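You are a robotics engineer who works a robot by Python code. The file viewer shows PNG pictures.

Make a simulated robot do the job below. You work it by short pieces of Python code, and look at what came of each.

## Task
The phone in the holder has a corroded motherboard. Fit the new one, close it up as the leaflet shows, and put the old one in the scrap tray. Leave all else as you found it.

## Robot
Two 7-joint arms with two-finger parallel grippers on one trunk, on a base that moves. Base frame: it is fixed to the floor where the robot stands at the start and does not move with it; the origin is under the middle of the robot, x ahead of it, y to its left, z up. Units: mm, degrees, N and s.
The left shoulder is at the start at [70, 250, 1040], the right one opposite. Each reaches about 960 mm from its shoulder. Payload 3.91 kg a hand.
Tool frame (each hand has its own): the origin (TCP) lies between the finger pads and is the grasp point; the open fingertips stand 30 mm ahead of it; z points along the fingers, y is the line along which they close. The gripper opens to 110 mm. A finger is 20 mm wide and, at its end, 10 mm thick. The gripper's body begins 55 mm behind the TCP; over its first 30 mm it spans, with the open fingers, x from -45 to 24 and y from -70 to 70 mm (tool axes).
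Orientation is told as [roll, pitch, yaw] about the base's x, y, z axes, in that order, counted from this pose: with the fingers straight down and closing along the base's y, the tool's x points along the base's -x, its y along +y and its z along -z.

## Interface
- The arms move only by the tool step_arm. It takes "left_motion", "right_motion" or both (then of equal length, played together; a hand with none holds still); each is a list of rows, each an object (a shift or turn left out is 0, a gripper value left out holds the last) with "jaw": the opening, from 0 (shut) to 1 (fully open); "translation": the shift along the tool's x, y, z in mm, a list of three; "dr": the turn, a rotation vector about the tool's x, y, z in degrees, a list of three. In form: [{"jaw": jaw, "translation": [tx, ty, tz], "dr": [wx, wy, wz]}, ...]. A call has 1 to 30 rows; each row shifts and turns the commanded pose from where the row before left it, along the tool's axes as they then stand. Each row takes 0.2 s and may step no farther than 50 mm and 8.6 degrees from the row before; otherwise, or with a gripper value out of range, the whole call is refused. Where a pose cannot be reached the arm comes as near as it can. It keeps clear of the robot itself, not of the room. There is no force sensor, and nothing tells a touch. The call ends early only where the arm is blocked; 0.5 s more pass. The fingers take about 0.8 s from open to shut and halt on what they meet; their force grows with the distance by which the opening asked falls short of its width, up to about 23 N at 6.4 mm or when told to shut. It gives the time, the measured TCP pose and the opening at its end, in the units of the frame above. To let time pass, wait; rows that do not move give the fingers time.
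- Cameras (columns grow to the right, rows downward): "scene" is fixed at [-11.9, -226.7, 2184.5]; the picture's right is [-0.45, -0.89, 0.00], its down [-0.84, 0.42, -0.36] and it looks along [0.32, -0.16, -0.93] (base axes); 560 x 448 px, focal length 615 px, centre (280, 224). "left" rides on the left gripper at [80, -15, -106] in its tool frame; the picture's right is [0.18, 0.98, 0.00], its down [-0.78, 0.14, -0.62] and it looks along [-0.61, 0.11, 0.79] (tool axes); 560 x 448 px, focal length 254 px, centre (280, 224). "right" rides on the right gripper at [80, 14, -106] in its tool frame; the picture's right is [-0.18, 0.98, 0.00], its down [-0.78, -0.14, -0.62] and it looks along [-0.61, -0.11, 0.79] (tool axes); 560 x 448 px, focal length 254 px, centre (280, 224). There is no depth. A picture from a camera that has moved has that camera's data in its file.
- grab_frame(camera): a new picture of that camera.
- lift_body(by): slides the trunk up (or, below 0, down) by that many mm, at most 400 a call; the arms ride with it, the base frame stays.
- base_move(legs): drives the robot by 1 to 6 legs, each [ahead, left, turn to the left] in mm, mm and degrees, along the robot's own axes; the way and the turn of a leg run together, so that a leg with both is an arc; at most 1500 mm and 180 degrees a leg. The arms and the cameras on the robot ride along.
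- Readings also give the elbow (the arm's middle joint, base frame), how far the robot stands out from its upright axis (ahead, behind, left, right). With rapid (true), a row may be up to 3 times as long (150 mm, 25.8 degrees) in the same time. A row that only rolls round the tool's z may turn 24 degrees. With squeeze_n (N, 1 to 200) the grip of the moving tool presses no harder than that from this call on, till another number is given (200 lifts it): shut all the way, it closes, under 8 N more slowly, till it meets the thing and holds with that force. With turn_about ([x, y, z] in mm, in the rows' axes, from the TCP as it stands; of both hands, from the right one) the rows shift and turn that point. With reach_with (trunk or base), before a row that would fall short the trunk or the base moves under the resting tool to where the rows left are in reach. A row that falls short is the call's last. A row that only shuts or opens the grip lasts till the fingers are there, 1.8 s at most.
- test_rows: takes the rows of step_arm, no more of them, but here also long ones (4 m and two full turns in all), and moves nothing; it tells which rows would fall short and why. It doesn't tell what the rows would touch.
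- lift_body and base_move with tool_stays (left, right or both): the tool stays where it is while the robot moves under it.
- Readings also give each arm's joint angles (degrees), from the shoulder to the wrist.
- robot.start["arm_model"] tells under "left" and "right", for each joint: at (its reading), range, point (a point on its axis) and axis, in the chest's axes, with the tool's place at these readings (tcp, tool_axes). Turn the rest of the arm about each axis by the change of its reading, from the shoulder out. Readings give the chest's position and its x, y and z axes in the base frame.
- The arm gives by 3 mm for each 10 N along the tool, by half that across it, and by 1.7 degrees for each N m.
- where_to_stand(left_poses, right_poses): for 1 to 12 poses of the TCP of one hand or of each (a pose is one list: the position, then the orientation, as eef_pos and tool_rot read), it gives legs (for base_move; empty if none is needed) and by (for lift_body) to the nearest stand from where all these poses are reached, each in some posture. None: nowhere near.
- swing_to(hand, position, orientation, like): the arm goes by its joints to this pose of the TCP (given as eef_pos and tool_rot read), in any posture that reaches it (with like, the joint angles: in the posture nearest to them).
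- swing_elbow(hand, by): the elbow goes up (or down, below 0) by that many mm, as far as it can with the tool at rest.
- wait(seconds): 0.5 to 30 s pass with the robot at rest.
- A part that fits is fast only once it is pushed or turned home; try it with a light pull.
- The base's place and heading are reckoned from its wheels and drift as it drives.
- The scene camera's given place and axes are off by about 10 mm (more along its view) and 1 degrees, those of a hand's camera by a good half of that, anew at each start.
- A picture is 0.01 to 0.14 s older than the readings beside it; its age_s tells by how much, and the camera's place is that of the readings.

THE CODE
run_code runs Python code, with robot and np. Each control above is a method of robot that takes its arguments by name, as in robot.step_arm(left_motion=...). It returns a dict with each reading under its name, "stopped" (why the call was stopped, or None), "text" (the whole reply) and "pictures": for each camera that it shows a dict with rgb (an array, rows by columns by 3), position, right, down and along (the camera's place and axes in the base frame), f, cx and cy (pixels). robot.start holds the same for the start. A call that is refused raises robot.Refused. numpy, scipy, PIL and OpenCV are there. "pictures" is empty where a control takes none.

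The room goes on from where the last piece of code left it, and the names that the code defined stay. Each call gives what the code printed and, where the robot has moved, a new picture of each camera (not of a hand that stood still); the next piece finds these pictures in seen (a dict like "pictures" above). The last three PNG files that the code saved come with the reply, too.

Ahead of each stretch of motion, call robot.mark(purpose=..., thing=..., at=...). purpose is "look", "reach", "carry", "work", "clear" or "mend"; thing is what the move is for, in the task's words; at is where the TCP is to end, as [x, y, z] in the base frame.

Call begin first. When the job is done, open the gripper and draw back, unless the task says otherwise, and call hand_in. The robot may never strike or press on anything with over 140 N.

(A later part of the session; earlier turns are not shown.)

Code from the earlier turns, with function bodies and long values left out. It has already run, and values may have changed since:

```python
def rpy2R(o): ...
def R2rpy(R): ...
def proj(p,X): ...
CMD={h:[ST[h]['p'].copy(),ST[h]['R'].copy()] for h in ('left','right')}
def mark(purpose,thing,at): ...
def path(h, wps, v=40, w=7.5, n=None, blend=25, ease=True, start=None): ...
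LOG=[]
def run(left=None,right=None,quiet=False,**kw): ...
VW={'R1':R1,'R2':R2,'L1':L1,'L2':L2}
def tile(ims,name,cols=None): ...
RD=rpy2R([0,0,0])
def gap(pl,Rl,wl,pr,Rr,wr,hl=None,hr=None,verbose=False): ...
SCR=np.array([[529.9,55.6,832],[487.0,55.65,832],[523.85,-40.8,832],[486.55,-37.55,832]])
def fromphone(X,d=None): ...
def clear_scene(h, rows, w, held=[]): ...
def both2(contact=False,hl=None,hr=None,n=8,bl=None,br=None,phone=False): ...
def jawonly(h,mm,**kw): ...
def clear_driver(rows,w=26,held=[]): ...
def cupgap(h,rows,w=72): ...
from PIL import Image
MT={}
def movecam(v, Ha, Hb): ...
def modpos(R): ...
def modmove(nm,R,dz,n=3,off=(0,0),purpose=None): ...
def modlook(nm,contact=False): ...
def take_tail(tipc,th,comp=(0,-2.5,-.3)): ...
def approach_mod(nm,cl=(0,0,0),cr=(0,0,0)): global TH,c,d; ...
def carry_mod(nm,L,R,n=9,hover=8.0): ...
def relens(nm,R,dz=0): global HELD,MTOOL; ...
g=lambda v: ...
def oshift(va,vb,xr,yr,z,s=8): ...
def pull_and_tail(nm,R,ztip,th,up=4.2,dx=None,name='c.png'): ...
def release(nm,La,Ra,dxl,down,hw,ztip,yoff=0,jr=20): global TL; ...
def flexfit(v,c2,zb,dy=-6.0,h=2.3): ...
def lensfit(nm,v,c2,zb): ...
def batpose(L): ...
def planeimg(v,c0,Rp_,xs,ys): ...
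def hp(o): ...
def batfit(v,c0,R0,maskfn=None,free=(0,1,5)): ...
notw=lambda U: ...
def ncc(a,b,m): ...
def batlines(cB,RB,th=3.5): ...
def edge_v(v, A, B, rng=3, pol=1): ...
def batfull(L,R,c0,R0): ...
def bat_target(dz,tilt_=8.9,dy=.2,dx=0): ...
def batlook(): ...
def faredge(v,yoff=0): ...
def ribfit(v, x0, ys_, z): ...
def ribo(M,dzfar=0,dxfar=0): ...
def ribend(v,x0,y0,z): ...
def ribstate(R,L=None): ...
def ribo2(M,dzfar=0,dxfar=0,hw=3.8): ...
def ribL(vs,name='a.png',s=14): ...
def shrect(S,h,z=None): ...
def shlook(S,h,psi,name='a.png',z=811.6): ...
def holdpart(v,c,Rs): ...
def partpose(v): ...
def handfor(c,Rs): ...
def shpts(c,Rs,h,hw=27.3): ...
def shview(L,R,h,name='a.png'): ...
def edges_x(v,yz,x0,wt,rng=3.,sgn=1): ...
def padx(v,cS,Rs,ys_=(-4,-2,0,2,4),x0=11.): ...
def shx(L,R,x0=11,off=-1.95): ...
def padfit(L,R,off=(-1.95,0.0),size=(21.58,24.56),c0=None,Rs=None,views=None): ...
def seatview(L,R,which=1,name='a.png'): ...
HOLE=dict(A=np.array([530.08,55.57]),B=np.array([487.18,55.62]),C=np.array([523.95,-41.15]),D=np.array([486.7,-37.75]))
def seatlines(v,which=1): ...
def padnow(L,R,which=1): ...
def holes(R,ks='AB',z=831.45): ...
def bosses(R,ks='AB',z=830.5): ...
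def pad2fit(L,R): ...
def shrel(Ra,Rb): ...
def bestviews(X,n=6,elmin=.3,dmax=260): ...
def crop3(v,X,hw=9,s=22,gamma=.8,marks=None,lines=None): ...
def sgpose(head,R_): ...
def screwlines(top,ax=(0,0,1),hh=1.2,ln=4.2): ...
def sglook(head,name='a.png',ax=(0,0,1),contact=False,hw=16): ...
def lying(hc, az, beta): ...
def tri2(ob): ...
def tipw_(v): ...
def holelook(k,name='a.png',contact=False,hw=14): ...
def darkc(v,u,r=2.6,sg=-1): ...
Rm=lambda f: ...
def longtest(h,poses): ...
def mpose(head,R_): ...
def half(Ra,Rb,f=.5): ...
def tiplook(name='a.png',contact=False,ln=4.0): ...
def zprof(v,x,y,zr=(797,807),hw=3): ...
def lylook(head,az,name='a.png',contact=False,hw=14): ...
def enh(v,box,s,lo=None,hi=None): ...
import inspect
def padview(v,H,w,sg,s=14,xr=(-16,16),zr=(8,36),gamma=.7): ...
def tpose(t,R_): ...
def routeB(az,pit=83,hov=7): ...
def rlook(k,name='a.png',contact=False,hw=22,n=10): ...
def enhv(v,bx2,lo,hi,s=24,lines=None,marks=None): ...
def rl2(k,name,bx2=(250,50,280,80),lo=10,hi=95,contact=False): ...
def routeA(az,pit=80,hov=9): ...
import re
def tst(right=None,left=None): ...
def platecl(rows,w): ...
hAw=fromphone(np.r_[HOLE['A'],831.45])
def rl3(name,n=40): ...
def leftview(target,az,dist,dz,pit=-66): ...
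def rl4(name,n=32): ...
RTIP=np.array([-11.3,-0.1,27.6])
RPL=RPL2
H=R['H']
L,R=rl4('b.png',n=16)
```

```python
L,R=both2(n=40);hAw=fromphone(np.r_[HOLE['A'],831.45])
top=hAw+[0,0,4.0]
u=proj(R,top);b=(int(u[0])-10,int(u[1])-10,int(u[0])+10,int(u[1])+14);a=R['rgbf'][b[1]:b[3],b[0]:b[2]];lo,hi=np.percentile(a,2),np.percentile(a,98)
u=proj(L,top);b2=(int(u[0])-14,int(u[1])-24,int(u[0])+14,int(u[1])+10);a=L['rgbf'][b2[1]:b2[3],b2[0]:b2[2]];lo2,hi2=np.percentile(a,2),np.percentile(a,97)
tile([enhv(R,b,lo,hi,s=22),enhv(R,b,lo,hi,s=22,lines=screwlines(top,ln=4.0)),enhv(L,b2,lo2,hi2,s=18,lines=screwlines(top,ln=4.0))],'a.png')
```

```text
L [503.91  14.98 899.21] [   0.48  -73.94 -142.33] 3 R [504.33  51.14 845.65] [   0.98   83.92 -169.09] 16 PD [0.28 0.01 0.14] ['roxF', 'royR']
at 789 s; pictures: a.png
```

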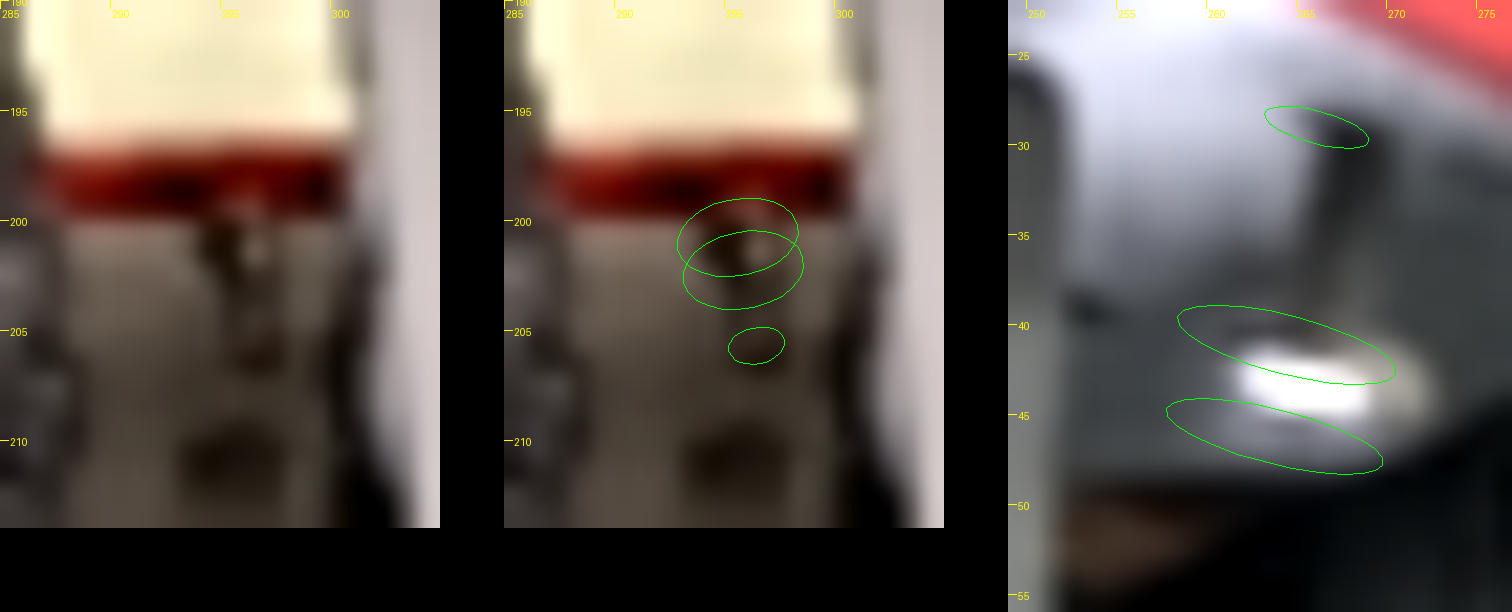

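```python
mark('mend','screw A',CMD['right'][0]+[-.9,0,0])
jawonly('right',1.6)
L,R=rl4('b.png',n=16)
```

```text
right jaw 1.6 w 2.4 dt 0.6
L [503.97  15.07 899.2 ] [   0.43  -73.93 -142.34] 3 R [504.42  51.35 845.76] [   1.85   84.11 -168.21] 14 PD [ 0.29 -0.03  0.2 ] ['roxF', 'royR', 'royL']
w 2.4 lag [ 0.71 -0.14  0.66] head-hole [1.09 0.41 3.36] corner z 832.74
at 790 s; pictures: scene, right, b.png
```

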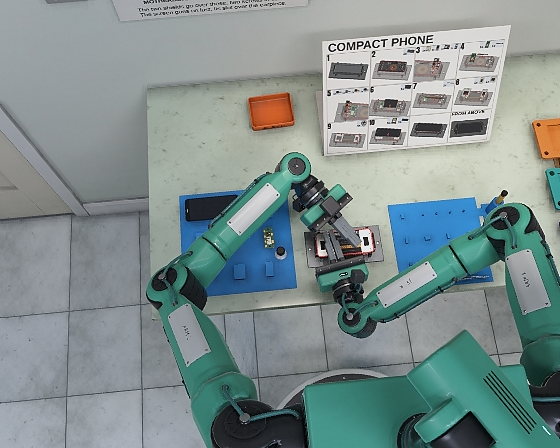

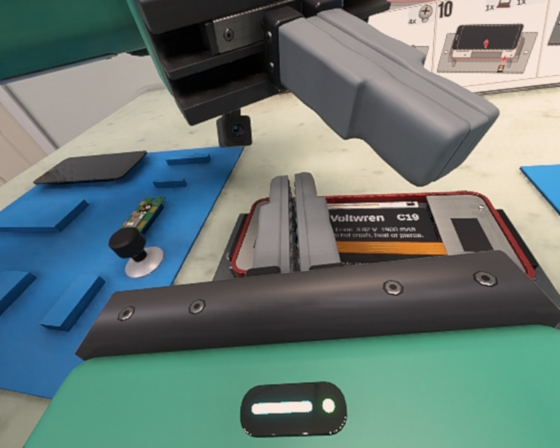

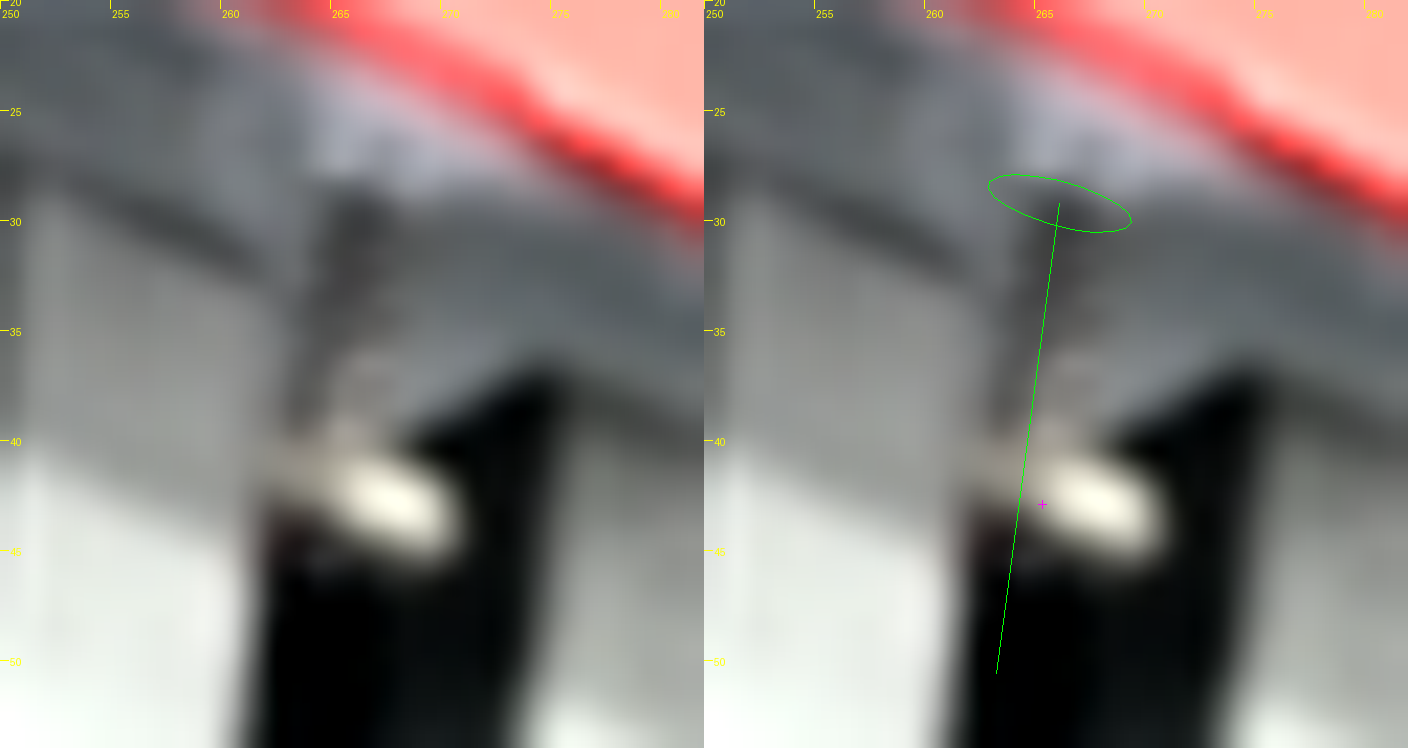

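```python
run(right=path('right',[(CMD['right'][0]+[-0.4,-0.1,-0.9],RPL)],n=3))
L,R=rl4('a.png',n=16)
```

```text
right p [503.97  51.16 845.2 ] rpy [   1.5   84.2 -168.5] w 2.3 err [ 0.66 -0.23  1.  ] [-0.11 -0.23  0.01] q [  66.   10. -121.  108.  -26. -100.  -66.] e [ 430. -298. 1018.]
chest [   6.43    5.27 1189.1 ] t 790.4
L [503.93  15.14 899.21] [   0.49  -73.93 -142.34] 3 R [504.36  51.09 845.59] [   1.52   84.19 -168.51] 13 PD [ 0.28 -0.02  0.2 ] ['roxF', 'royR', 'royL']
w 2.3 lag [ 1.05 -0.3   1.39] head-hole [1.05 0.17 3.22] corner z 832.61
at 790 s; pictures: scene, a.png
```

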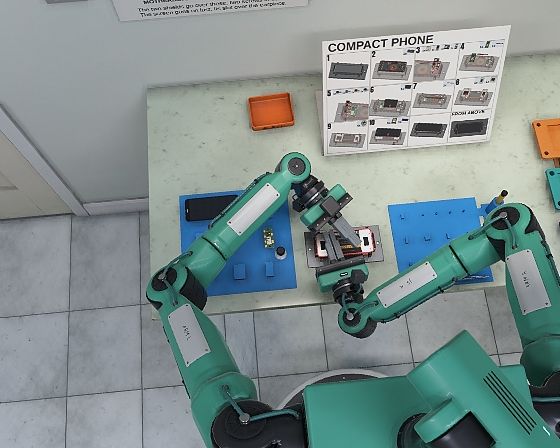

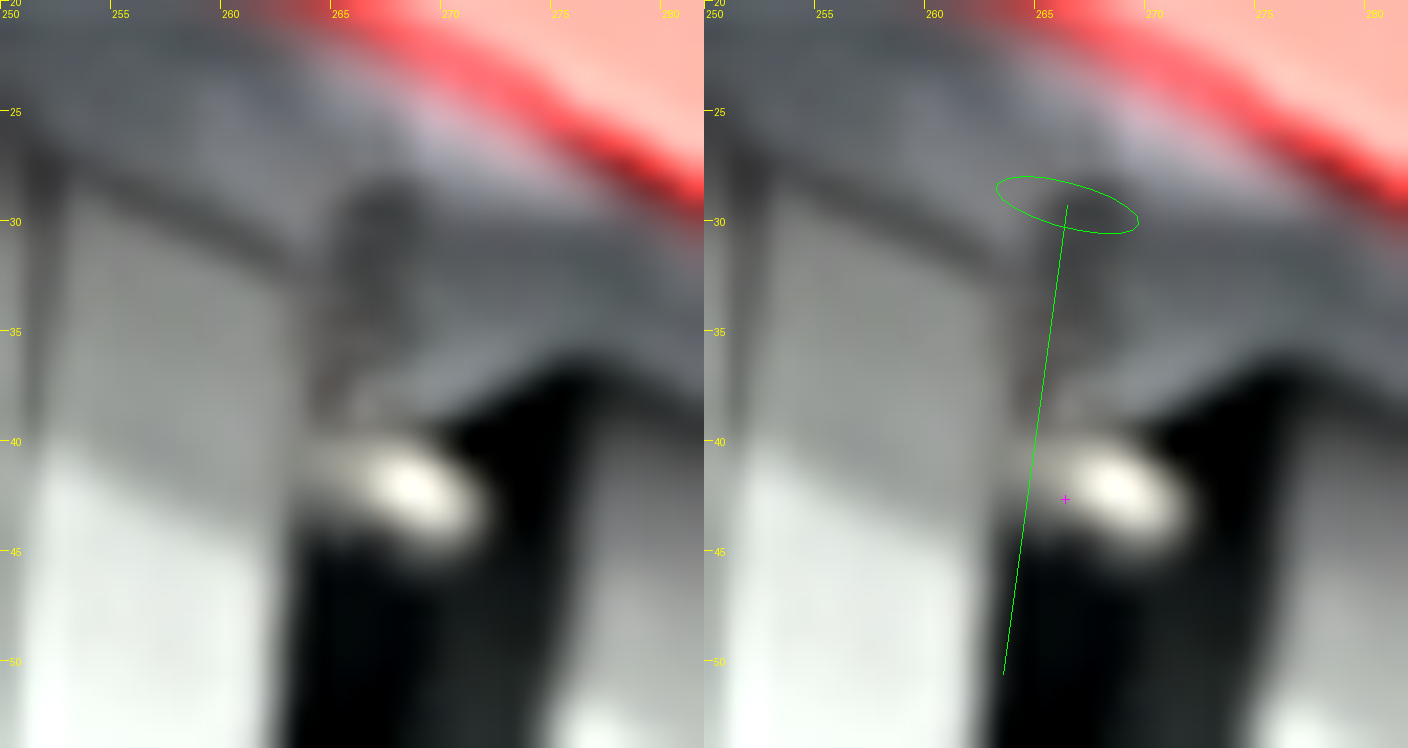

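```python
run(right=path('right',[(CMD['right'][0]+[-0.7,0.0,0.6],RPL)],n=3))
L,R=rl4('b.png',n=16)
```

```text
right p [504.81  50.94 843.8 ] rpy [   1.9   84.2 -168.2] w 2.4 err [ 2.2  -0.44 -1.  ] [-0.15 -0.23 -0.09] q [  66.   10. -122.  108.  -26. -100.  -66.] e [ 429. -297. 1019.]
chest [   6.79    5.19 1189.  ] t 791.1
L [504.04  15.08 899.05] [   0.39  -73.95 -142.31] 3 R [503.8   51.   844.49] [   2.25   84.13 -167.81] 16 PD [ 0.08 -0.04  0.18] ['roxF', 'royR', 'royL']
w 2.4 lag [ 1.19 -0.39 -0.31] head-hole [0.67 0.08 2.09] corner z 831.48
at 791 s; pictures: scene, b.png
```

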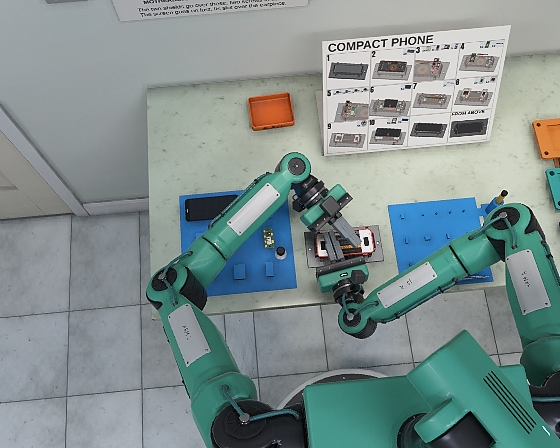

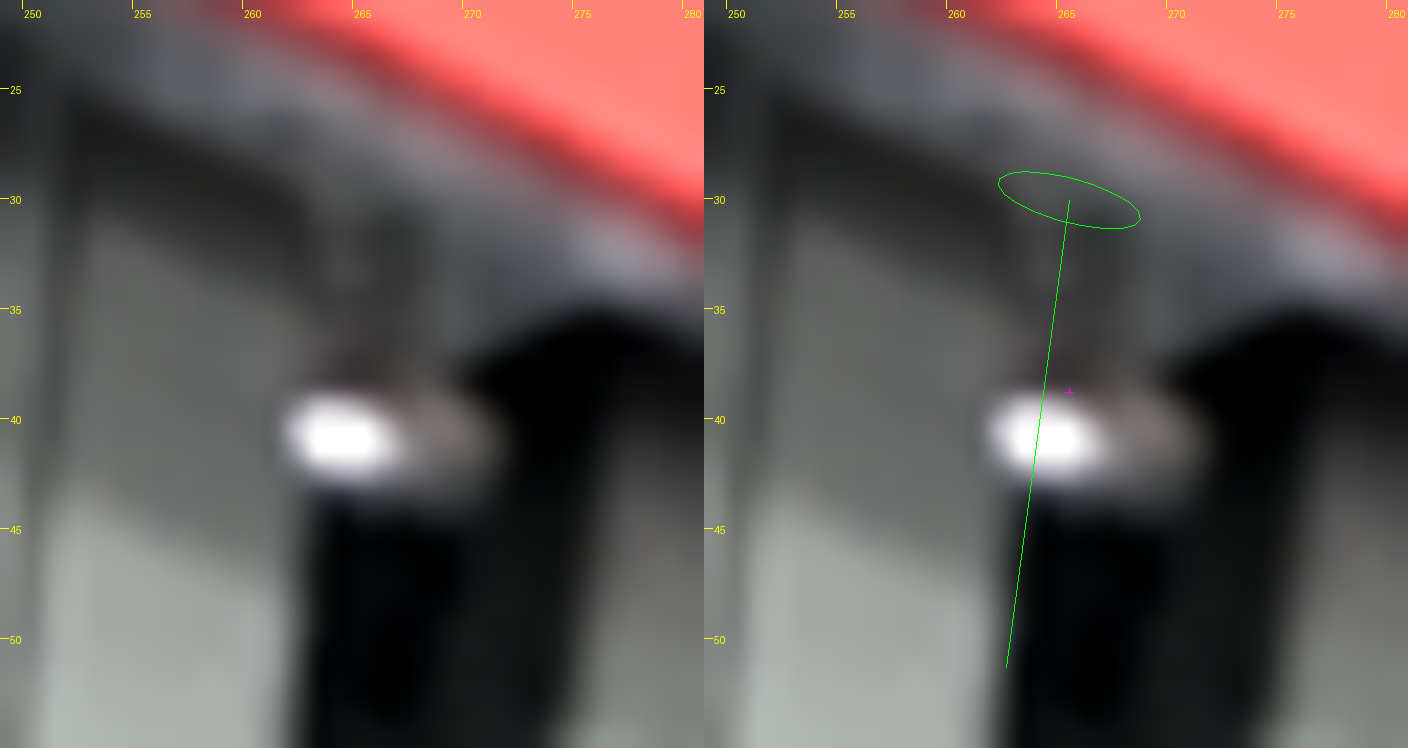

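```python
mark('clear','screw A',CMD['right'][0]+[0,0,3])
p_=CMD['right'][0].copy()
run(right=[(p_+[0,0,0.2],RPL,9),(p_+[0,0,0.4],RPL,9),(p_+[-1,0,3],RPL,12),(p_+[-4,0,7],RPL,16)])
L,R=rl4('a.png',n=16)
```

```text
right p [498.98  51.59 852.8 ] rpy [   2.1   84.  -167.9] w 15.5 err [0.37 0.21 1.  ] [-0.22 -0.04  0.01] q [  66.   10. -121.  110.  -26. -100.  -67.] e [ 433. -299. 1020.]
chest [   6.66    5.25 1189.  ] t 792.7
L [503.96  15.09 899.19] [   0.42  -73.94 -142.33] 3 R [499.85  51.03 852.68] [   2.21   83.95 -167.81] 17 PD [ 0.1  -0.02  0.17] ['roxF', 'royR']
w 15.5 lag [ 1.24 -0.36  0.88] head-hole [-3.34  0.1  10.2 ] corner z 839.58
at 793 s; pictures: scene, right, a.png
```

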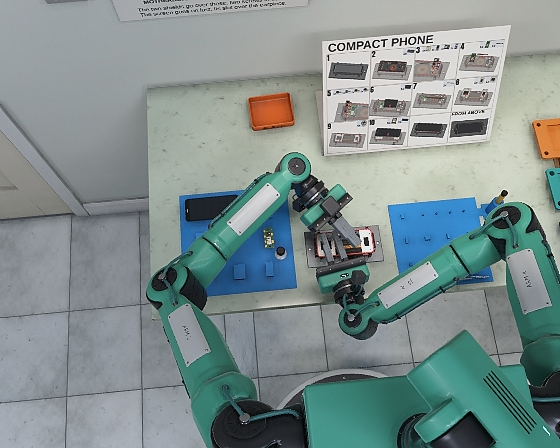

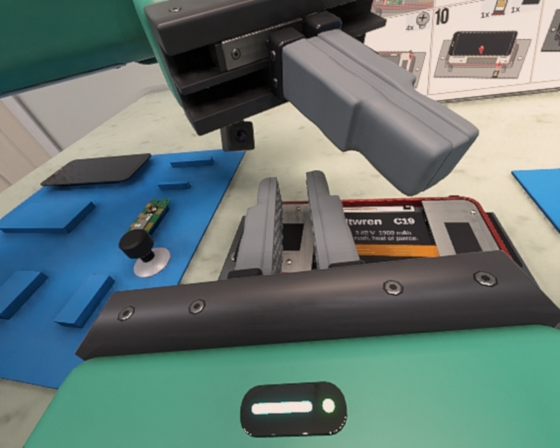

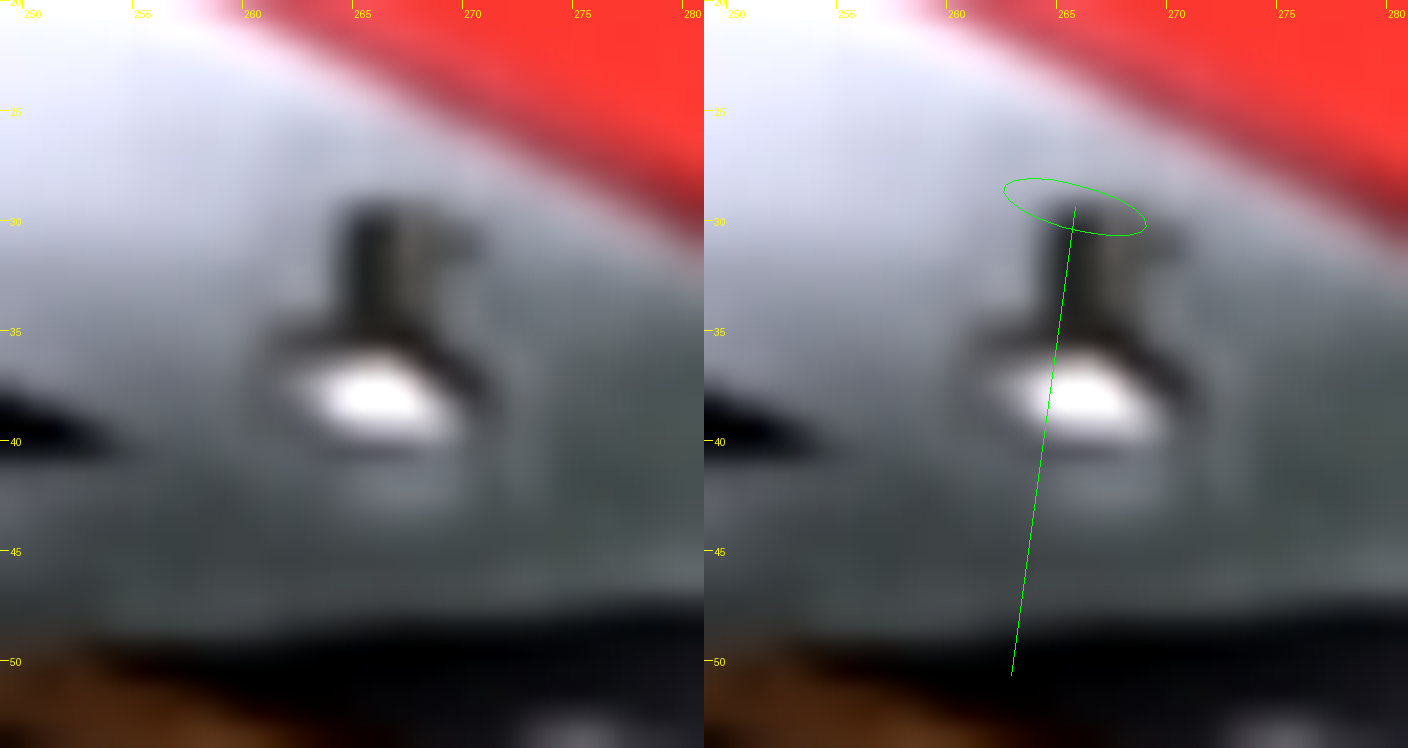

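```python
for k,v in VW.items():
    if 'H' in v and re.match(r'^[LR]\d+$',k) and 27<=int(k[1:])<=60:
        print(k,v['H'][0].round(1),np.round(R2rpy(v['H'][1]),1),round(v.get('w',0),1),end='\n')
for r in LOG:
    if 'time_s' in r and 70<r['time_s']<135: print(r['time_s'],r['right_eef_pos'],r['right_tool_rot'],r['right_joint angles'][6],r['left_eef_pos'],r['left_tool_rot'])
```

```text
R27 [ 609.9 -215.2  880.2] [0.2 0.2 0.1] 109.9
L27 [507.9 162.7 877.2] [  0.1 -41.8 -90.1] 18.9
R28 [ 562.7 -346.3  947.9] [0.2 0.1 0.1] 39.7
L28 [586.3 151.1 886.5] [  0.3 -50.2 -66.4] 18.9
R29 [ 564.  -344.4  894.8] [ 0.1 -0.1  0.1] 24.1
R30 [ 564.2 -344.5  894.8] [-0.2 -0.   0. ] 12.9
R31 [529.7  56.4 931. ] [  0.1   0.  -72.1] 12.8
L31 [586.4 152.5 886.4] [  0.2 -50.2 -66.3] 18.5
L32 [586.3 152.5 886.4] [  0.2 -50.2 -66.3] 18.5
R32 [530.1  54.9 925.6] [  0.1   0.  -72.1] 12.8
L33 [586.2 152.5 886.6] [  0.2 -50.2 -66.3] 18.5
R33 [530.3  55.3 921.6] [  0.    0.1 -72.1] 12.8
L34 [586.3 152.5 886.3] [  0.2 -50.2 -66.3] 18.5
R34 [530.6  56.  921.8] [ 0.   0.1 17. ] 12.8
L35 [586.  152.4 886.5] [  0.2 -50.2 -66.3] 18.5
R35 [531.   56.2 921.9] [  -0.    -0.2 -114. ] 12.8
L36 [586.5 152.5 886.3] [  0.2 -50.2 -66.3] 18.5
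R36 [530.7  56.2 924.6] [   0.2   -0.1 -114.1] 12.8
L37 [586.1 152.4 886.2] [  0.2 -50.2 -66.3] 18.5
R37 [530.3  55.6 922.7] [   0.2   -0.1 -114.5] 12.8
L38 [586.3 152.5 886.6] [  0.2 -50.2 -66.3] 18.5
R38 [529.8  55.8 927.3] [   0.1   -0.2 -114.1] 12.8
L39 [586.3 152.5 886.2] [  0.2 -50.2 -66.3] 18.5
R39 [530.7  55.8 924.4] [ -0.1  -0.2 -80. ] 12.8
L40 [586.2 152.5 886.4] [  0.2 -50.2 -66.3] 18.5
R40 [529.9  57.1 923.7] [ -0.   -0.3 -80. ] 12.8
L41 [586.3 152.5 886.5] [  0.2 -50.2 -66.3] 18.5
R41 [530.1  57.  922.3] [ -0.   -0.4 -79.9] 12.8
L42 [586.1 152.4 886.4] [  0.2 -50.2 -66.3] 18.5
R42 [531.   56.3 922.6] [   0.1    0.1 -112.2] 12.8
L43 [586.2 152.3 886.7] [  0.3 -50.2 -66.3] 18.5
R43 [530.5  55.1 927.7] [   0.1   -0.1 -112.2] 12.8
L44 [586.  152.4 886.2] [  0.2 -50.3 -66.3] 18.5
R44 [530.   58.2 924.8] [  0.1  -0.3 -79.9] 12.8
L45 [586.3 152.5 886.4] [  0.2 -50.2 -66.3] 18.5
R45 [530.2  57.1 925.2] [  0.1  -0.3 -80.2] 12.8
L46 [586.1 152.5 886.6] [  0.3 -50.2 -66.3] 18.5
R46 [530.8  57.1 923.1] [  0.1  -0.5 -80.2] 12.8
L47 [585.8 152.4 886.6] [  0.2 -50.2 -66.3] 18.5
R47 [531.2  57.3 922.9] [   0.1   -0.3 -112.2] 12.8
L48 [586.2 152.5 886.6] [  0.2 -50.2 -66.3] 18.5
R48 [530.8  57.1 926.7] [   0.1   -0.2 -112.2] 12.8
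L49 [586.3 152.5 886.7] [  0.3 -50.2 -66.3] 18.5
R49 [530.8  57.  925.8] [ -0.1  -0.1 -80. ] 12.8
L50 [586.3 152.5 886.4] [  0.2 -50.2 -66.3] 18.5
R50 [530.3  57.3 925. ] [ -0.1  -0.2 -80. ] 12.8
L51 [586.3 152.4 886.5] [  0.2 -50.2 -66.3] 18.5
R51 [530.3  57.1 922.8] [ -0.1  -0.3 -80. ] 12.8
L52 [586.1 152.5 886.5] [  0.3 -50.2 -66.3] 18.5
R52 [531.7  56.7 923.6] [   0.2   -0.2 -112. ] 12.8
L53 [586.3 152.5 886.6] [  0.3 -50.2 -66.3] 18.5
R53 [531.5  56.8 928.7] [   0.2   -0.2 -112.1] 12.8
L54 [586.3 152.6 886.2] [  0.2 -50.3 -66.3] 18.5
R54 [529.5  57.9 926. ] [ -0.   -0.2 -77.9] 12.8
L55 [586.4 152.5 886.4] [  0.2 -50.2 -66.3] 18.5
R55 [529.7  56.7 925.3] [ -0.1  -0.2 -77.9] 12.8
L56 [586.1 152.5 886.7] [  0.3 -50.2 -66.3] 18.5
R56 [530.3  57.4 923.2] [  0.1  -0.3 -78.2] 12.8
L57 [586.2 152.5 886.4] [  0.2 -50.3 -66.3] 18.5
R57 [532.   56.9 923.6] [   0.2   -0.  -117.2] 12.8
L58 [586.2 152.4 886.6] [  0.2 -50.2 -66.3] 18.5
R58 [531.9  56.6 929.6] [   0.1   -0.1 -117.1] 12.8
L59 [586.4 152.6 886.5] [  0.2 -50.2 -66.3] 18.5
R59 [530.9  56.6 925.2] [   0.2   -0.1 -117.1] 12.8
L60 [586.4 152.5 886.4] [  0.2 -50.2 -66.3] 18.5
R60 [531.7  56.7 923.8] [   0.2   -0.  -117.1] 12.8
70.6 [342.1, -805.8, 879.9] [0.3, 0.3, -20.8] 53.5 [383.4, -417.5, 877.1] [0.3, -41.8, -111.1]
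73.0 [250.1, -912.3, 947.4] [0.3, 0.2, -20.9] 43.5 [452.0, -457.4, 885.7] [0.3, -50.2, -87.5]
74.3 [252.2, -911.5, 893.9] [0.2, 0.0, -21.0] 43.5 [451.7, -457.4, 886.0] [0.3, -50.2, -87.4]
74.8 [252.3, -911.4, 893.8] [-0.4, 0.0, -21.1] 43.8 [451.9, -457.3, 885.9] [0.3, -50.2, -87.4]
78.7 [364.3, -524.8, 929.9] [0.1, 0.1, -93.2] 155.1 [452.6, -455.6, 886.8] [0.2, -50.3, -87.4]
79.6 [364.2, -525.8, 926.5] [0.1, 0.1, -93.2] 154.9 [452.6, -455.5, 886.7] [0.2, -50.3, -87.4]
80.5 [364.6, -526.8, 922.5] [0.0, 0.1, -93.2] 154.7 [452.2, -455.5, 887.1] [0.3, -50.3, -87.4]
81.9 [366.1, -525.6, 921.6] [0.0, 0.2, -3.4] 65.5 [452.5, -455.6, 886.7] [0.2, -50.3, -87.4]
84.4 [366.2, -525.5, 921.7] [0.0, -0.2, -134.9] -162.4 [452.3, -455.6, 886.9] [0.2, -50.3, -87.4]
85.1 [365.2, -525.4, 924.9] [0.2, -0.1, -135.2] -161.8 [452.6, -455.6, 886.9] [0.2, -50.3, -87.4]
88.8 [365.8, -525.9, 922.2] [0.2, -0.2, -101.2] 163.0 [452.4, -455.5, 886.9] [0.3, -50.3, -87.4]
92.0 [364.5, -526.2, 921.9] [0.2, -0.1, -135.3] -161.8 [452.4, -455.6, 886.7] [0.2, -50.3, -87.4]
92.9 [364.8, -525.2, 928.1] [0.1, -0.3, -135.2] -161.8 [452.5, -455.6, 887.0] [0.2, -50.3, -87.4]
96.3 [366.3, -526.3, 925.5] [-0.3, -0.3, -101.2] 163.4 [452.5, -455.6, 886.6] [0.2, -50.3, -87.4]
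96.9 [365.8, -524.6, 923.8] [-0.1, -0.4, -101.1] 163.3 [452.6, -455.6, 886.8] [0.2, -50.3, -87.4]
97.7 [365.9, -524.2, 922.7] [0.0, -0.4, -101.1] 163.3 [452.5, -455.6, 886.9] [0.2, -50.3, -87.4]
100.9 [366.8, -526.4, 922.7] [0.1, 0.1, -133.0] -164.1 [452.4, -455.5, 886.7] [0.2, -50.3, -87.4]
101.7 [364.1, -525.7, 926.9] [0.1, -0.1, -133.3] -163.7 [452.4, -455.7, 887.1] [0.3, -50.3, -87.4]
105.0 [364.8, -522.0, 925.7] [0.1, -0.4, -101.0] 163.5 [452.5, -455.6, 886.5] [0.2, -50.3, -87.4]
105.5 [365.7, -524.8, 925.7] [0.0, -0.4, -101.3] 163.9 [452.6, -455.6, 886.8] [0.2, -50.3, -87.4]
106.5 [366.6, -523.7, 923.3] [0.2, -0.5, -101.3] 163.7 [452.4, -455.5, 886.9] [0.3, -50.3, -87.4]
109.8 [366.7, -523.7, 923.0] [0.1, -0.3, -133.0] -164.1 [452.1, -455.4, 886.7] [0.2, -50.3, -87.4]
110.5 [366.6, -523.9, 926.8] [0.0, -0.2, -133.4] -163.8 [452.5, -455.6, 887.0] [0.2, -50.3, -87.4]
113.8 [365.8, -524.7, 926.6] [-0.1, -0.2, -101.3] 163.9 [452.6, -455.6, 887.0] [0.2, -50.3, -87.4]
114.3 [365.9, -525.3, 924.5] [-0.2, -0.3, -101.2] 163.8 [452.6, -455.6, 886.7] [0.2, -50.3, -87.4]
115.2 [365.4, -524.3, 923.2] [-0.1, -0.3, -101.2] 163.7 [452.4, -455.6, 886.9] [0.2, -50.3, -87.4]
118.4 [367.5, -525.7, 923.5] [0.2, -0.2, -132.9] -164.2 [452.3, -455.5, 886.7] [0.3, -50.3, -87.5]
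119.1 [365.9, -526.1, 928.5] [0.1, -0.2, -133.2] -163.8 [452.4, -455.6, 887.1] [0.3, -50.3, -87.4]
122.3 [365.9, -523.7, 926.3] [-0.1, -0.3, -99.1] 161.3 [452.5, -455.5, 886.6] [0.2, -50.3, -87.4]
122.9 [364.6, -524.1, 925.7] [-0.1, -0.3, -98.9] 161.2 [452.6, -455.7, 886.8] [0.2, -50.3, -87.4]
123.9 [364.7, -523.4, 922.9] [0.0, -0.2, -99.4] 161.5 [452.2, -455.6, 887.1] [0.3, -50.3, -87.5]
127.1 [365.8, -524.9, 923.8] [0.2, 0.0, -138.0] -159.4 [452.6, -455.6, 887.0] [0.2, -50.3, -87.4]
127.8 [366.8, -525.3, 929.7] [0.2, -0.1, -138.2] -159.0 [452.4, -455.6, 887.0] [0.2, -50.3, -87.4]
128.5 [365.6, -524.4, 925.3] [0.2, 0.0, -138.3] -158.7 [452.7, -455.6, 886.8] [0.2, -50.3, -87.4]
129.3 [366.7, -524.2, 924.1] [0.2, 0.0, -138.3] -158.9 [452.5, -455.6, 886.9] [0.2, -50.3, -87.4]
130.2 [367.7, -524.8, 931.0] [0.2, 0.0, -138.3] -158.8 [452.6, -455.6, 886.8] [0.2, -50.3, -87.4]
133.5 [363.5, -525.3, 927.0] [0.0, -0.2, -99.4] 161.9 [452.7, -455.6, 886.7] [0.2, -50.3, -87.4]
134.4 [365.5, -523.3, 922.5] [-0.2, -0.1, -99.2] 161.5 [452.3, -455.5, 887.1] [0.3, -50.3, -87.5]
at 793 s; pictures: none, as the robot has not moved
```

```python
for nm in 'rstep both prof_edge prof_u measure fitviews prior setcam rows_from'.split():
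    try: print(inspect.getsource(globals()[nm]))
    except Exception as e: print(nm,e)
ims=[Image.fromarray(VW[k]['rgb']) for k in ('R28','R29','R31','L31')]
tile(ims,'a.png',cols=2)
for k,v in VW.items():
    if 'H' in v and re.match(r'^R\d+$',k) and 150<=int(k[1:])<=158: print(k,v['H'][0].round(1),np.round(R2rpy(v['H'][1]),1),round(v.get('w',0),1))
```

```text
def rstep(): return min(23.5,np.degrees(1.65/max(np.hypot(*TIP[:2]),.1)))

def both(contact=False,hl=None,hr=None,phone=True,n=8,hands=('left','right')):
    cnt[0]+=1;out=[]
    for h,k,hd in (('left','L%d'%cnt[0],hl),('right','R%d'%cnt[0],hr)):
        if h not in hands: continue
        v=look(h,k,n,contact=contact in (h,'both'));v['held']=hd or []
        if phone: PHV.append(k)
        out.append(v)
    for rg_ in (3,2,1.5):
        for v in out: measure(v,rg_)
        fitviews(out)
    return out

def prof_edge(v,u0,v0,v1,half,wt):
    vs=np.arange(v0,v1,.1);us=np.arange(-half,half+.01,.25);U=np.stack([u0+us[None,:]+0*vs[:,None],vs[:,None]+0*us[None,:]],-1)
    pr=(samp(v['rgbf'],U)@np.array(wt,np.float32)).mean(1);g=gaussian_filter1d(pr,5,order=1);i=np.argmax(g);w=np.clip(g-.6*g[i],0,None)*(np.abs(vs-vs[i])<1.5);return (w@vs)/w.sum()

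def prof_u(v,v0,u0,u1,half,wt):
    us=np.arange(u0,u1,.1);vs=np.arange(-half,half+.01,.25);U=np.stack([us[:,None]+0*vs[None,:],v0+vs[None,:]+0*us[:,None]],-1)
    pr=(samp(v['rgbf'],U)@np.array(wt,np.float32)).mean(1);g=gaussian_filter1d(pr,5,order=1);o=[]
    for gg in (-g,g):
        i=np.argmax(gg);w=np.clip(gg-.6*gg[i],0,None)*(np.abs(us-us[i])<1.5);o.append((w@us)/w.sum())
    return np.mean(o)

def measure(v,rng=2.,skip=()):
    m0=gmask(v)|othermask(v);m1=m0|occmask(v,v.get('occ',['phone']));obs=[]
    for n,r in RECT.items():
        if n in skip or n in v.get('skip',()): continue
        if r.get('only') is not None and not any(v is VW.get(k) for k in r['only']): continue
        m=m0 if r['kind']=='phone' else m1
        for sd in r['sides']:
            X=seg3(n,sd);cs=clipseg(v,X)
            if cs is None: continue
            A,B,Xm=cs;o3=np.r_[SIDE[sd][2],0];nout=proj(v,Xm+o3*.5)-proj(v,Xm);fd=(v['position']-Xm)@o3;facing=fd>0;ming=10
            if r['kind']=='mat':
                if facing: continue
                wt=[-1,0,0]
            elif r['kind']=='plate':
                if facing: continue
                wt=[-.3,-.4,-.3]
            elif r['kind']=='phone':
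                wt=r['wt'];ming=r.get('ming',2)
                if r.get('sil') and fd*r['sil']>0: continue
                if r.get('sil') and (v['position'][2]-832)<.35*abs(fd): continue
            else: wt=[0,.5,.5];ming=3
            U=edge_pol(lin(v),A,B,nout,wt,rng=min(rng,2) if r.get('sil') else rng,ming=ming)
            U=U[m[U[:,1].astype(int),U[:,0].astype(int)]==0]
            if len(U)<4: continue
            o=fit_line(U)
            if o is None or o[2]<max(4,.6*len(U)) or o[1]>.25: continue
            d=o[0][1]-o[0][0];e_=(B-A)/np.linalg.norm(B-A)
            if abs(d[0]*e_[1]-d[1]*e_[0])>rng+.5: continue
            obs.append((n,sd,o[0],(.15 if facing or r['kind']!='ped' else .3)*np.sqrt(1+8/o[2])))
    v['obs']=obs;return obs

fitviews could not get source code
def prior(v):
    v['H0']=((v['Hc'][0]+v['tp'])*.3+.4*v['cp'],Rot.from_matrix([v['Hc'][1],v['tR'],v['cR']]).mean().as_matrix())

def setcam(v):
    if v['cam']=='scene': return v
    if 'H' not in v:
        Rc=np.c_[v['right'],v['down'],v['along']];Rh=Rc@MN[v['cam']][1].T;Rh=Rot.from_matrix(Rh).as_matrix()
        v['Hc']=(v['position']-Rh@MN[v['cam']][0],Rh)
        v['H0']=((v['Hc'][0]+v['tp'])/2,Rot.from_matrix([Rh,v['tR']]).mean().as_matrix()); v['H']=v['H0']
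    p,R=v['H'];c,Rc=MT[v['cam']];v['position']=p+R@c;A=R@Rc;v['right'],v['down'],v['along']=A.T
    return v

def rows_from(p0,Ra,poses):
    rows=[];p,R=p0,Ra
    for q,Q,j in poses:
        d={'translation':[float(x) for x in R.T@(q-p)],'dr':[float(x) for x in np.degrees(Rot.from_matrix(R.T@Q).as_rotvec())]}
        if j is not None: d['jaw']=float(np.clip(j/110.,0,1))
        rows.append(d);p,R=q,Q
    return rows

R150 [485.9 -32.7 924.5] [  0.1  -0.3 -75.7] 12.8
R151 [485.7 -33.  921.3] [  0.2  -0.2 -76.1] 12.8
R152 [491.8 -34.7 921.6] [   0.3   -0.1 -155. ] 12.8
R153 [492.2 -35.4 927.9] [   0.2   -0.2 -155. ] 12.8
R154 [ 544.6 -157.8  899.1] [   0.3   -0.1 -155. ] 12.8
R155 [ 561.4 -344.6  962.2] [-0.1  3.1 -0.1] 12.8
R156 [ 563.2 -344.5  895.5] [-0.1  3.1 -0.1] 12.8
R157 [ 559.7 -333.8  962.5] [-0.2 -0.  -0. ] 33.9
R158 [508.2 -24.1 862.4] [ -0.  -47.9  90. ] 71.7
at 793 s; pictures: a.png
```

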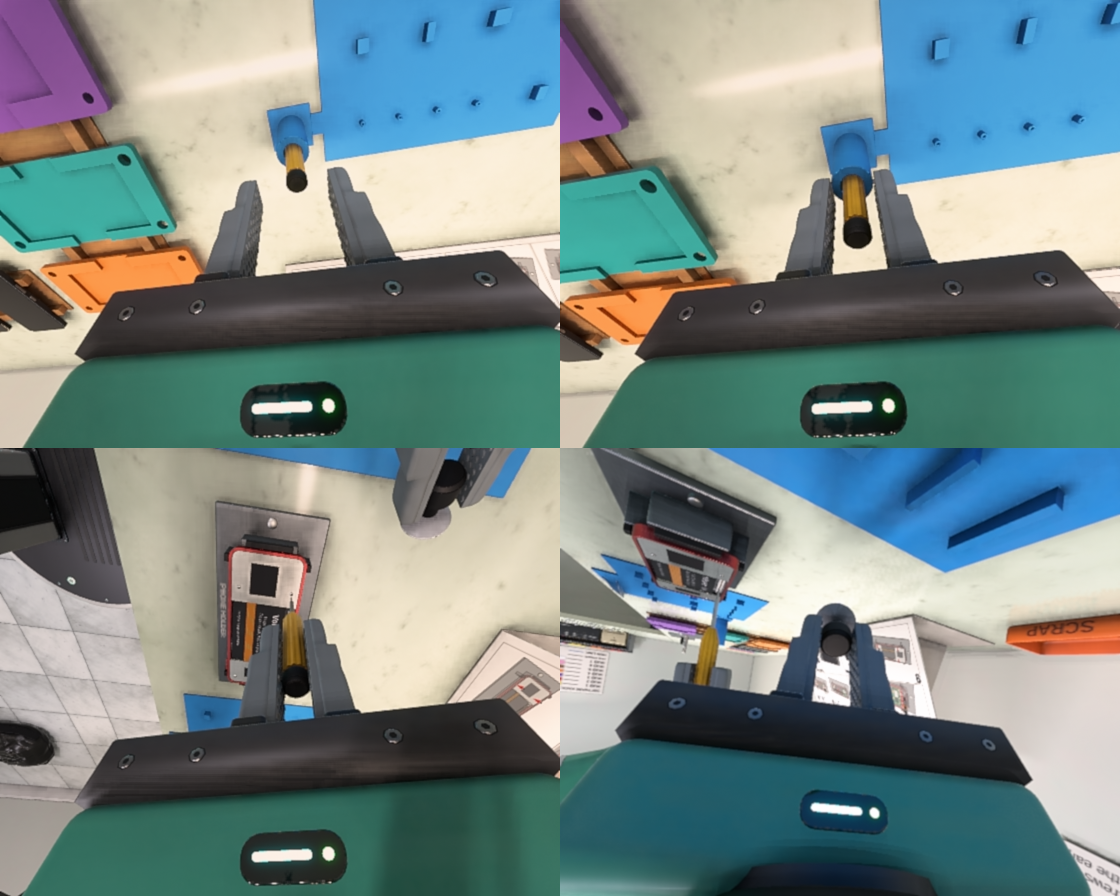

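```python
def sweepgap(pl,Rl,ks,lift=(0,12)):
    return min(gap(pl,Rl,0,np.r_[SCR[k][:2],920+dz],rpy2R([0,0,a]),13) for k in ks for dz in lift for a in range(0,360,20))
def camof(pl,Rl,cam='left'):
    c,Rc=MT[cam];A=Rl@Rc;return dict(position=pl+Rl@c,right=A[:,0],down=A[:,1],along=A[:,2],f=254,cx=280,cy=224)
res=[]
for pit in (-62,-72):
  for yaw in (-90,-110,-130):
    R_=rpy2R([0,pit,yaw])
    for cx_ in range(540,680,20):
      for cy_ in range(130,230,15):
        pl=np.array([cx_,cy_,858.])-R_@[80,-15,-106];v=camof(pl,R_)
        U=proj(v,SCR[:2]+[0,0,2]);dep=((SCR[:2]-v['position'])@v['along'])
        if (U[:,0]<40).any() or (U[:,0]>520).any() or (U[:,1]<25).any() or (U[:,1]>160).any() or dep.min()<10: continue
        if dep.max()>150: continue
        if gap(pl,R_,0,np.r_[SCR[0][:2],920],rpy2R([0,0,-90]),13)<15: continue
        g_=sweepgap(pl,R_,(0,1),(0,))
        if g_>15: res.append((dep.max().round(),pit,yaw,cx_,cy_,round(g_),U.round().tolist()))
res.sort();print(*res[:14],sep='\n')
```

```text
at 793 s; pictures: none, as the robot has not moved
```

```python
res=[]
for pit in (-54,-64,-74):
  for yaw in (-70,-90,-110,-130):
    R_=rpy2R([0,pit,yaw])
    for cx_ in range(440,700,25):
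      for cy_ in range(150,270,15):
        pl=np.array([cx_,cy_,862.])-R_@[80,-15,-106];v=camof(pl,R_)
        U=proj(v,SCR[:2]+[0,0,2]);dep=((SCR[:2]-v['position'])@v['along'])
        if (U[:,0]<40).any() or (U[:,0]>520).any() or (U[:,1]<25).any() or (U[:,1]>165).any() or dep.min()<10: continue
        if dep.max()>200: continue
        if min(gap(pl,R_,0,np.r_[SCR[k][:2],920],rpy2R([0,0,-90]),13) for k in (0,1))<12: continue
        res.append((float(dep.max().round()),pit,yaw,cx_,cy_,pl,R_,U.round().tolist()))
res.sort(key=lambda r:r[0]);print(len(res))
for r in res[:25]: print(r[:5],round(sweepgap(r[5],r[6],(0,1),(0,))),cupgap('left',[(r[5],r[6],1)]),r[7])
```

```text
191
(127.0, -64, -90, 590, 195) -1 [61.3] [[146.0, 80.0], [54.0, 60.0]]
(130.0, -64, -90, 565, 195) -1 [38.4] [[197.0, 90.0], [108.0, 72.0]]
(137.0, -64, -110, 640, 165) 0 [86.4] [[135.0, 78.0], [70.0, 71.0]]
(140.0, -64, -70, 515, 210) 0 [22.6] [[195.0, 94.0], [101.0, 68.0]]
(140.0, -64, -110, 465, 210) -3 [29.3] [[483.0, 142.0], [395.0, 131.0]]
(142.0, -64, -70, 540, 225) 4 [40.4] [[145.0, 86.0], [46.0, 60.0]]
(142.0, -64, -90, 590, 210) 3 [64.2] [[158.0, 88.0], [76.0, 71.0]]
(142.0, -74, -110, 465, 225) 1 [39.5] [[496.0, 99.0], [410.0, 86.0]]
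(145.0, -64, -90, 565, 210) 3 [46.5] [[203.0, 98.0], [124.0, 81.0]]
(145.0, -74, -90, 565, 225) 8 [54.7] [[211.0, 47.0], [134.0, 30.0]]
(146.0, -64, -110, 615, 180) 0 [69.2] [[195.0, 93.0], [130.0, 85.0]]
(149.0, -54, -70, 515, 210) -2 [24.8] [[191.0, 144.0], [103.0, 122.0]]
(150.0, -74, -70, 490, 225) 4 [40.6] [[238.0, 54.0], [157.0, 31.0]]
(151.0, -54, -70, 540, 225) 4 [41.6] [[144.0, 137.0], [51.0, 114.0]]
(151.0, -54, -90, 590, 210) 4 [56.0] [[156.0, 139.0], [79.0, 125.0]]
(151.0, -74, -110, 640, 195) 7 [87.0] [[174.0, 39.0], [113.0, 30.0]]
(152.0, -54, -110, 665, 165) 5 [99.0] [[98.0, 126.0], [41.0, 121.0]]
(152.0, -64, -110, 640, 180) 3 [81.9] [[156.0, 88.0], [96.0, 81.0]]
(152.0, -64, -130, 515, 225) -4 [36.8] [[499.0, 144.0], [408.0, 137.0]]
(152.0, -74, -130, 540, 225) -3 [48.8] [[466.0, 92.0], [384.0, 85.0]]
(153.0, -54, -90, 565, 210) 4 [47.5] [[199.0, 147.0], [124.0, 133.0]]
(153.0, -64, -70, 515, 225) 5 [36.0] [[192.0, 99.0], [107.0, 76.0]]
(154.0, -64, -90, 615, 225) 14 [73.7] [[125.0, 87.0], [48.0, 71.0]]
(154.0, -64, -110, 465, 225) 0 [41.5] [[470.0, 146.0], [391.0, 135.0]]
(155.0, -54, -110, 615, 180) 1 [60.2] [[192.0, 142.0], [130.0, 136.0]]
at 793 s; pictures: none, as the robot has not moved
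```

```python
good=[]
for r in res[25:]:
    if min(gap(r[5],r[6],0,np.r_[SCR[k][:2],920],rpy2R([0,0,a]),13) for k in (0,1) for a in (-130,-110,-90,-70))<18: continue
    good.append(r)
    if len(good)>10: break
for r in good: print(r[:5],r[5].round(),round(sweepgap(r[5],r[6],(0,1),(0,))),r[7])
print('old',sweepgap(np.array([586.3,152.5,886.4]),rpy2R([0,-50,-66]),(0,1),(0,)))
```

```text
(155.0, -74, -110, 465, 240) [437. 118. 910.] 5 [[483.0, 103.0], [406.0, 90.0]]
(156.0, -64, -70, 540, 240) [599. 123. 887.] 11 [[147.0, 91.0], [57.0, 68.0]]
(156.0, -64, -90, 590, 225) [605.  95. 887.] 11 [[167.0, 96.0], [93.0, 80.0]]
(157.0, -64, -110, 665, 180) [635.  52. 887.] 10 [[120.0, 84.0], [65.0, 77.0]]
(157.0, -74, -90, 590, 240) [605. 116. 910.] 18 [[176.0, 44.0], [102.0, 28.0]]
(157.0, -74, -110, 665, 195) [637.  73. 910.] 13 [[138.0, 33.0], [81.0, 25.0]]
(159.0, -64, -90, 565, 225) [580.  95. 887.] 11 [[208.0, 104.0], [137.0, 89.0]]
(159.0, -74, -90, 565, 240) [580. 116. 910.] 18 [[216.0, 53.0], [146.0, 37.0]]
(162.0, -74, -130, 515, 255) [447. 150. 910.] 7 [[520.0, 108.0], [435.0, 99.0]]
(163.0, -54, -90, 615, 225) [630.  92. 864.] 15 [[125.0, 138.0], [52.0, 125.0]]
(163.0, -64, -110, 440, 240) [410. 112. 887.] 5 [[505.0, 156.0], [429.0, 145.0]]
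old 11.765154110936491
at 793 s; pictures: none, as the robot has not moved
```

```python
RLd=rpy2R([0,-64,-90]);pLd=np.array([580,232,858.])-RLd@[80,-15,-106];print(pLd,round(sweepgap(pLd,RLd,(0,1))))
lf=path('left',[(CMD['left'][0]+[40,35,2],rpy2R([0,-70,-125])),(pLd,RLd)],v=25,w=8)
p0=CMD['right'][0];pD=np.array([563.4,-345.1,950.])
wp=[(p0+[-4,-8,14],rpy2R([0,78,189]),22),(np.array([505,-20,905.]),rpy2R([0,48,172]),30),(np.array([530,-130,945.]),rpy2R([0,15,118]),40),(np.array([556,-280,968.]),rpy2R([0,2,48]),40),(pD,RD,40)]
rr=path('right',wp,v=35,w=8.2,blend=25)
rl=lf+[lf[-1]]*(len(rr)-len(lf))
print(len(lf),len(rr),[round(gap(a[0],a[1],0,b[0],b[1],20)) for a,b in zip(rl,rr)][:14])
print(clear_scene('right',rr[:12],20),clear_driver(rr[-10:],40),clear_scene('left',lf,0),cupgap('left',lf,1))
print(tst(rr,rl))
```

```text
[595.   101.66 883.44] 19
8 29 [8, 2, -2, 19, 44, 71, 95, 102, 105, 113, 127, 137, 151, 168]
[(12, 24), (20, 43), (26, 58), (33, 65), (40, 72), (45, 77), (49, 81), (55, 85), (60, 89), (86, 93), (129, 98), (140, 104)] [76, 59, 44, 32, 22, 14, 11, 8, 10, 13] [(48, 27), (48, 32), (46, 34), (43, 34), (67, 33), (99, 32), (99, 31), (99, 31)] [66.8, 66.9, 67.0, 64.2, 61.2, 58.5, 55.8, 54.6]
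every row is in reach
at 793 s; pictures: scene
```

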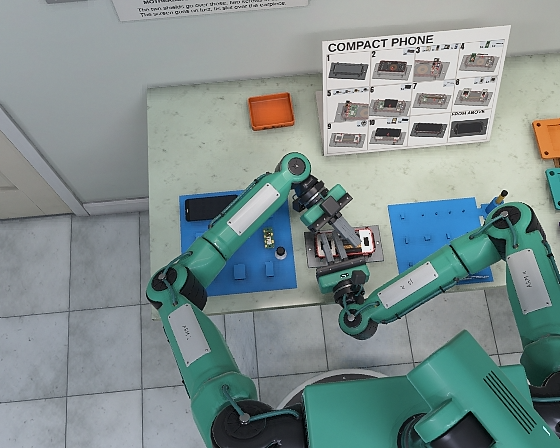

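```python
wp=[(p0+[-4,-8,14],rpy2R([0,78,186]),22),(np.array([505,-20,905.]),rpy2R([0,48,162]),30),(np.array([530,-130,948.]),rpy2R([0,17,112]),40),(np.array([556,-280,972.]),rpy2R([0,2,45]),40),(pD,RD,40)]
rr=path('right',wp,v=40,w=8.4,blend=25)
rr=[(p0,CMD['right'][1],None)]*3+rr
rl=lf+[lf[-1]]*(len(rr)-len(lf))
g_=[round(gap(a[0],a[1],0,b[0],b[1],20)) for a,b in zip(rl,rr)];print(len(rr),g_[:12],clear_driver(rr[-8:],40),tst(rr[:30],rl[:30]))
if min(g_)>=9 and len(rr)<=31:
    mark('reach','screwdriver',[563.4,-345.1,894.7])
    if len(rr)==31: rr=rr[:1]+rr[2:]
    run(left=lf,right=rr)
    L,R=both2()
    hd=lambda z:np.array([563.4,-345.1,z])
    tile([crop3(R,hd(880),45,9,lines=[[hd(862),hd(910)]],marks=[hd(862),hd(910)]),crop3(VW['R28'],hd(880),45,9,lines=[[hd(862),hd(910)]],marks=[hd(862),hd(910)])],'a.png')
```

```text
30 [18, 20, 20, 15, 23, 37, 61, 71, 78, 87, 89, 95] [56, 42, 29, 20, 13, 9, 10, 13] every row is in reach
left p [593.32 101.82 882.9 ] rpy [  0.6 -64.  -90.7] w 0.0 err [-1.68  0.16 -0.54] [-0.   -0.26 -0.16] q [ 49.  42. -64.  92. 119. -50. -71.] e [310. 510. 997.]
right p [ 562.46 -344.3   950.  ] rpy [-0.   0.2 -0. ] w 40.6 err [-0.94  0.8   0.  ] [ 0.   0.2 -0. ] q [ 73.  61. -76. 105.  82. -91.  44.] e [ 278. -585. 1137.]
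chest [   5.37    3.04 1194.4 ] t 799.8
L [595.33 101.13 883.26] [  0.65 -63.95 -90.6 ] 6 R [ 562.07 -344.43  950.38] [0.07 0.1  0.01] 10 PD [0.27 0.   0.15] ['rixF']
at 800 s; pictures: scene, right, left, a.png
```

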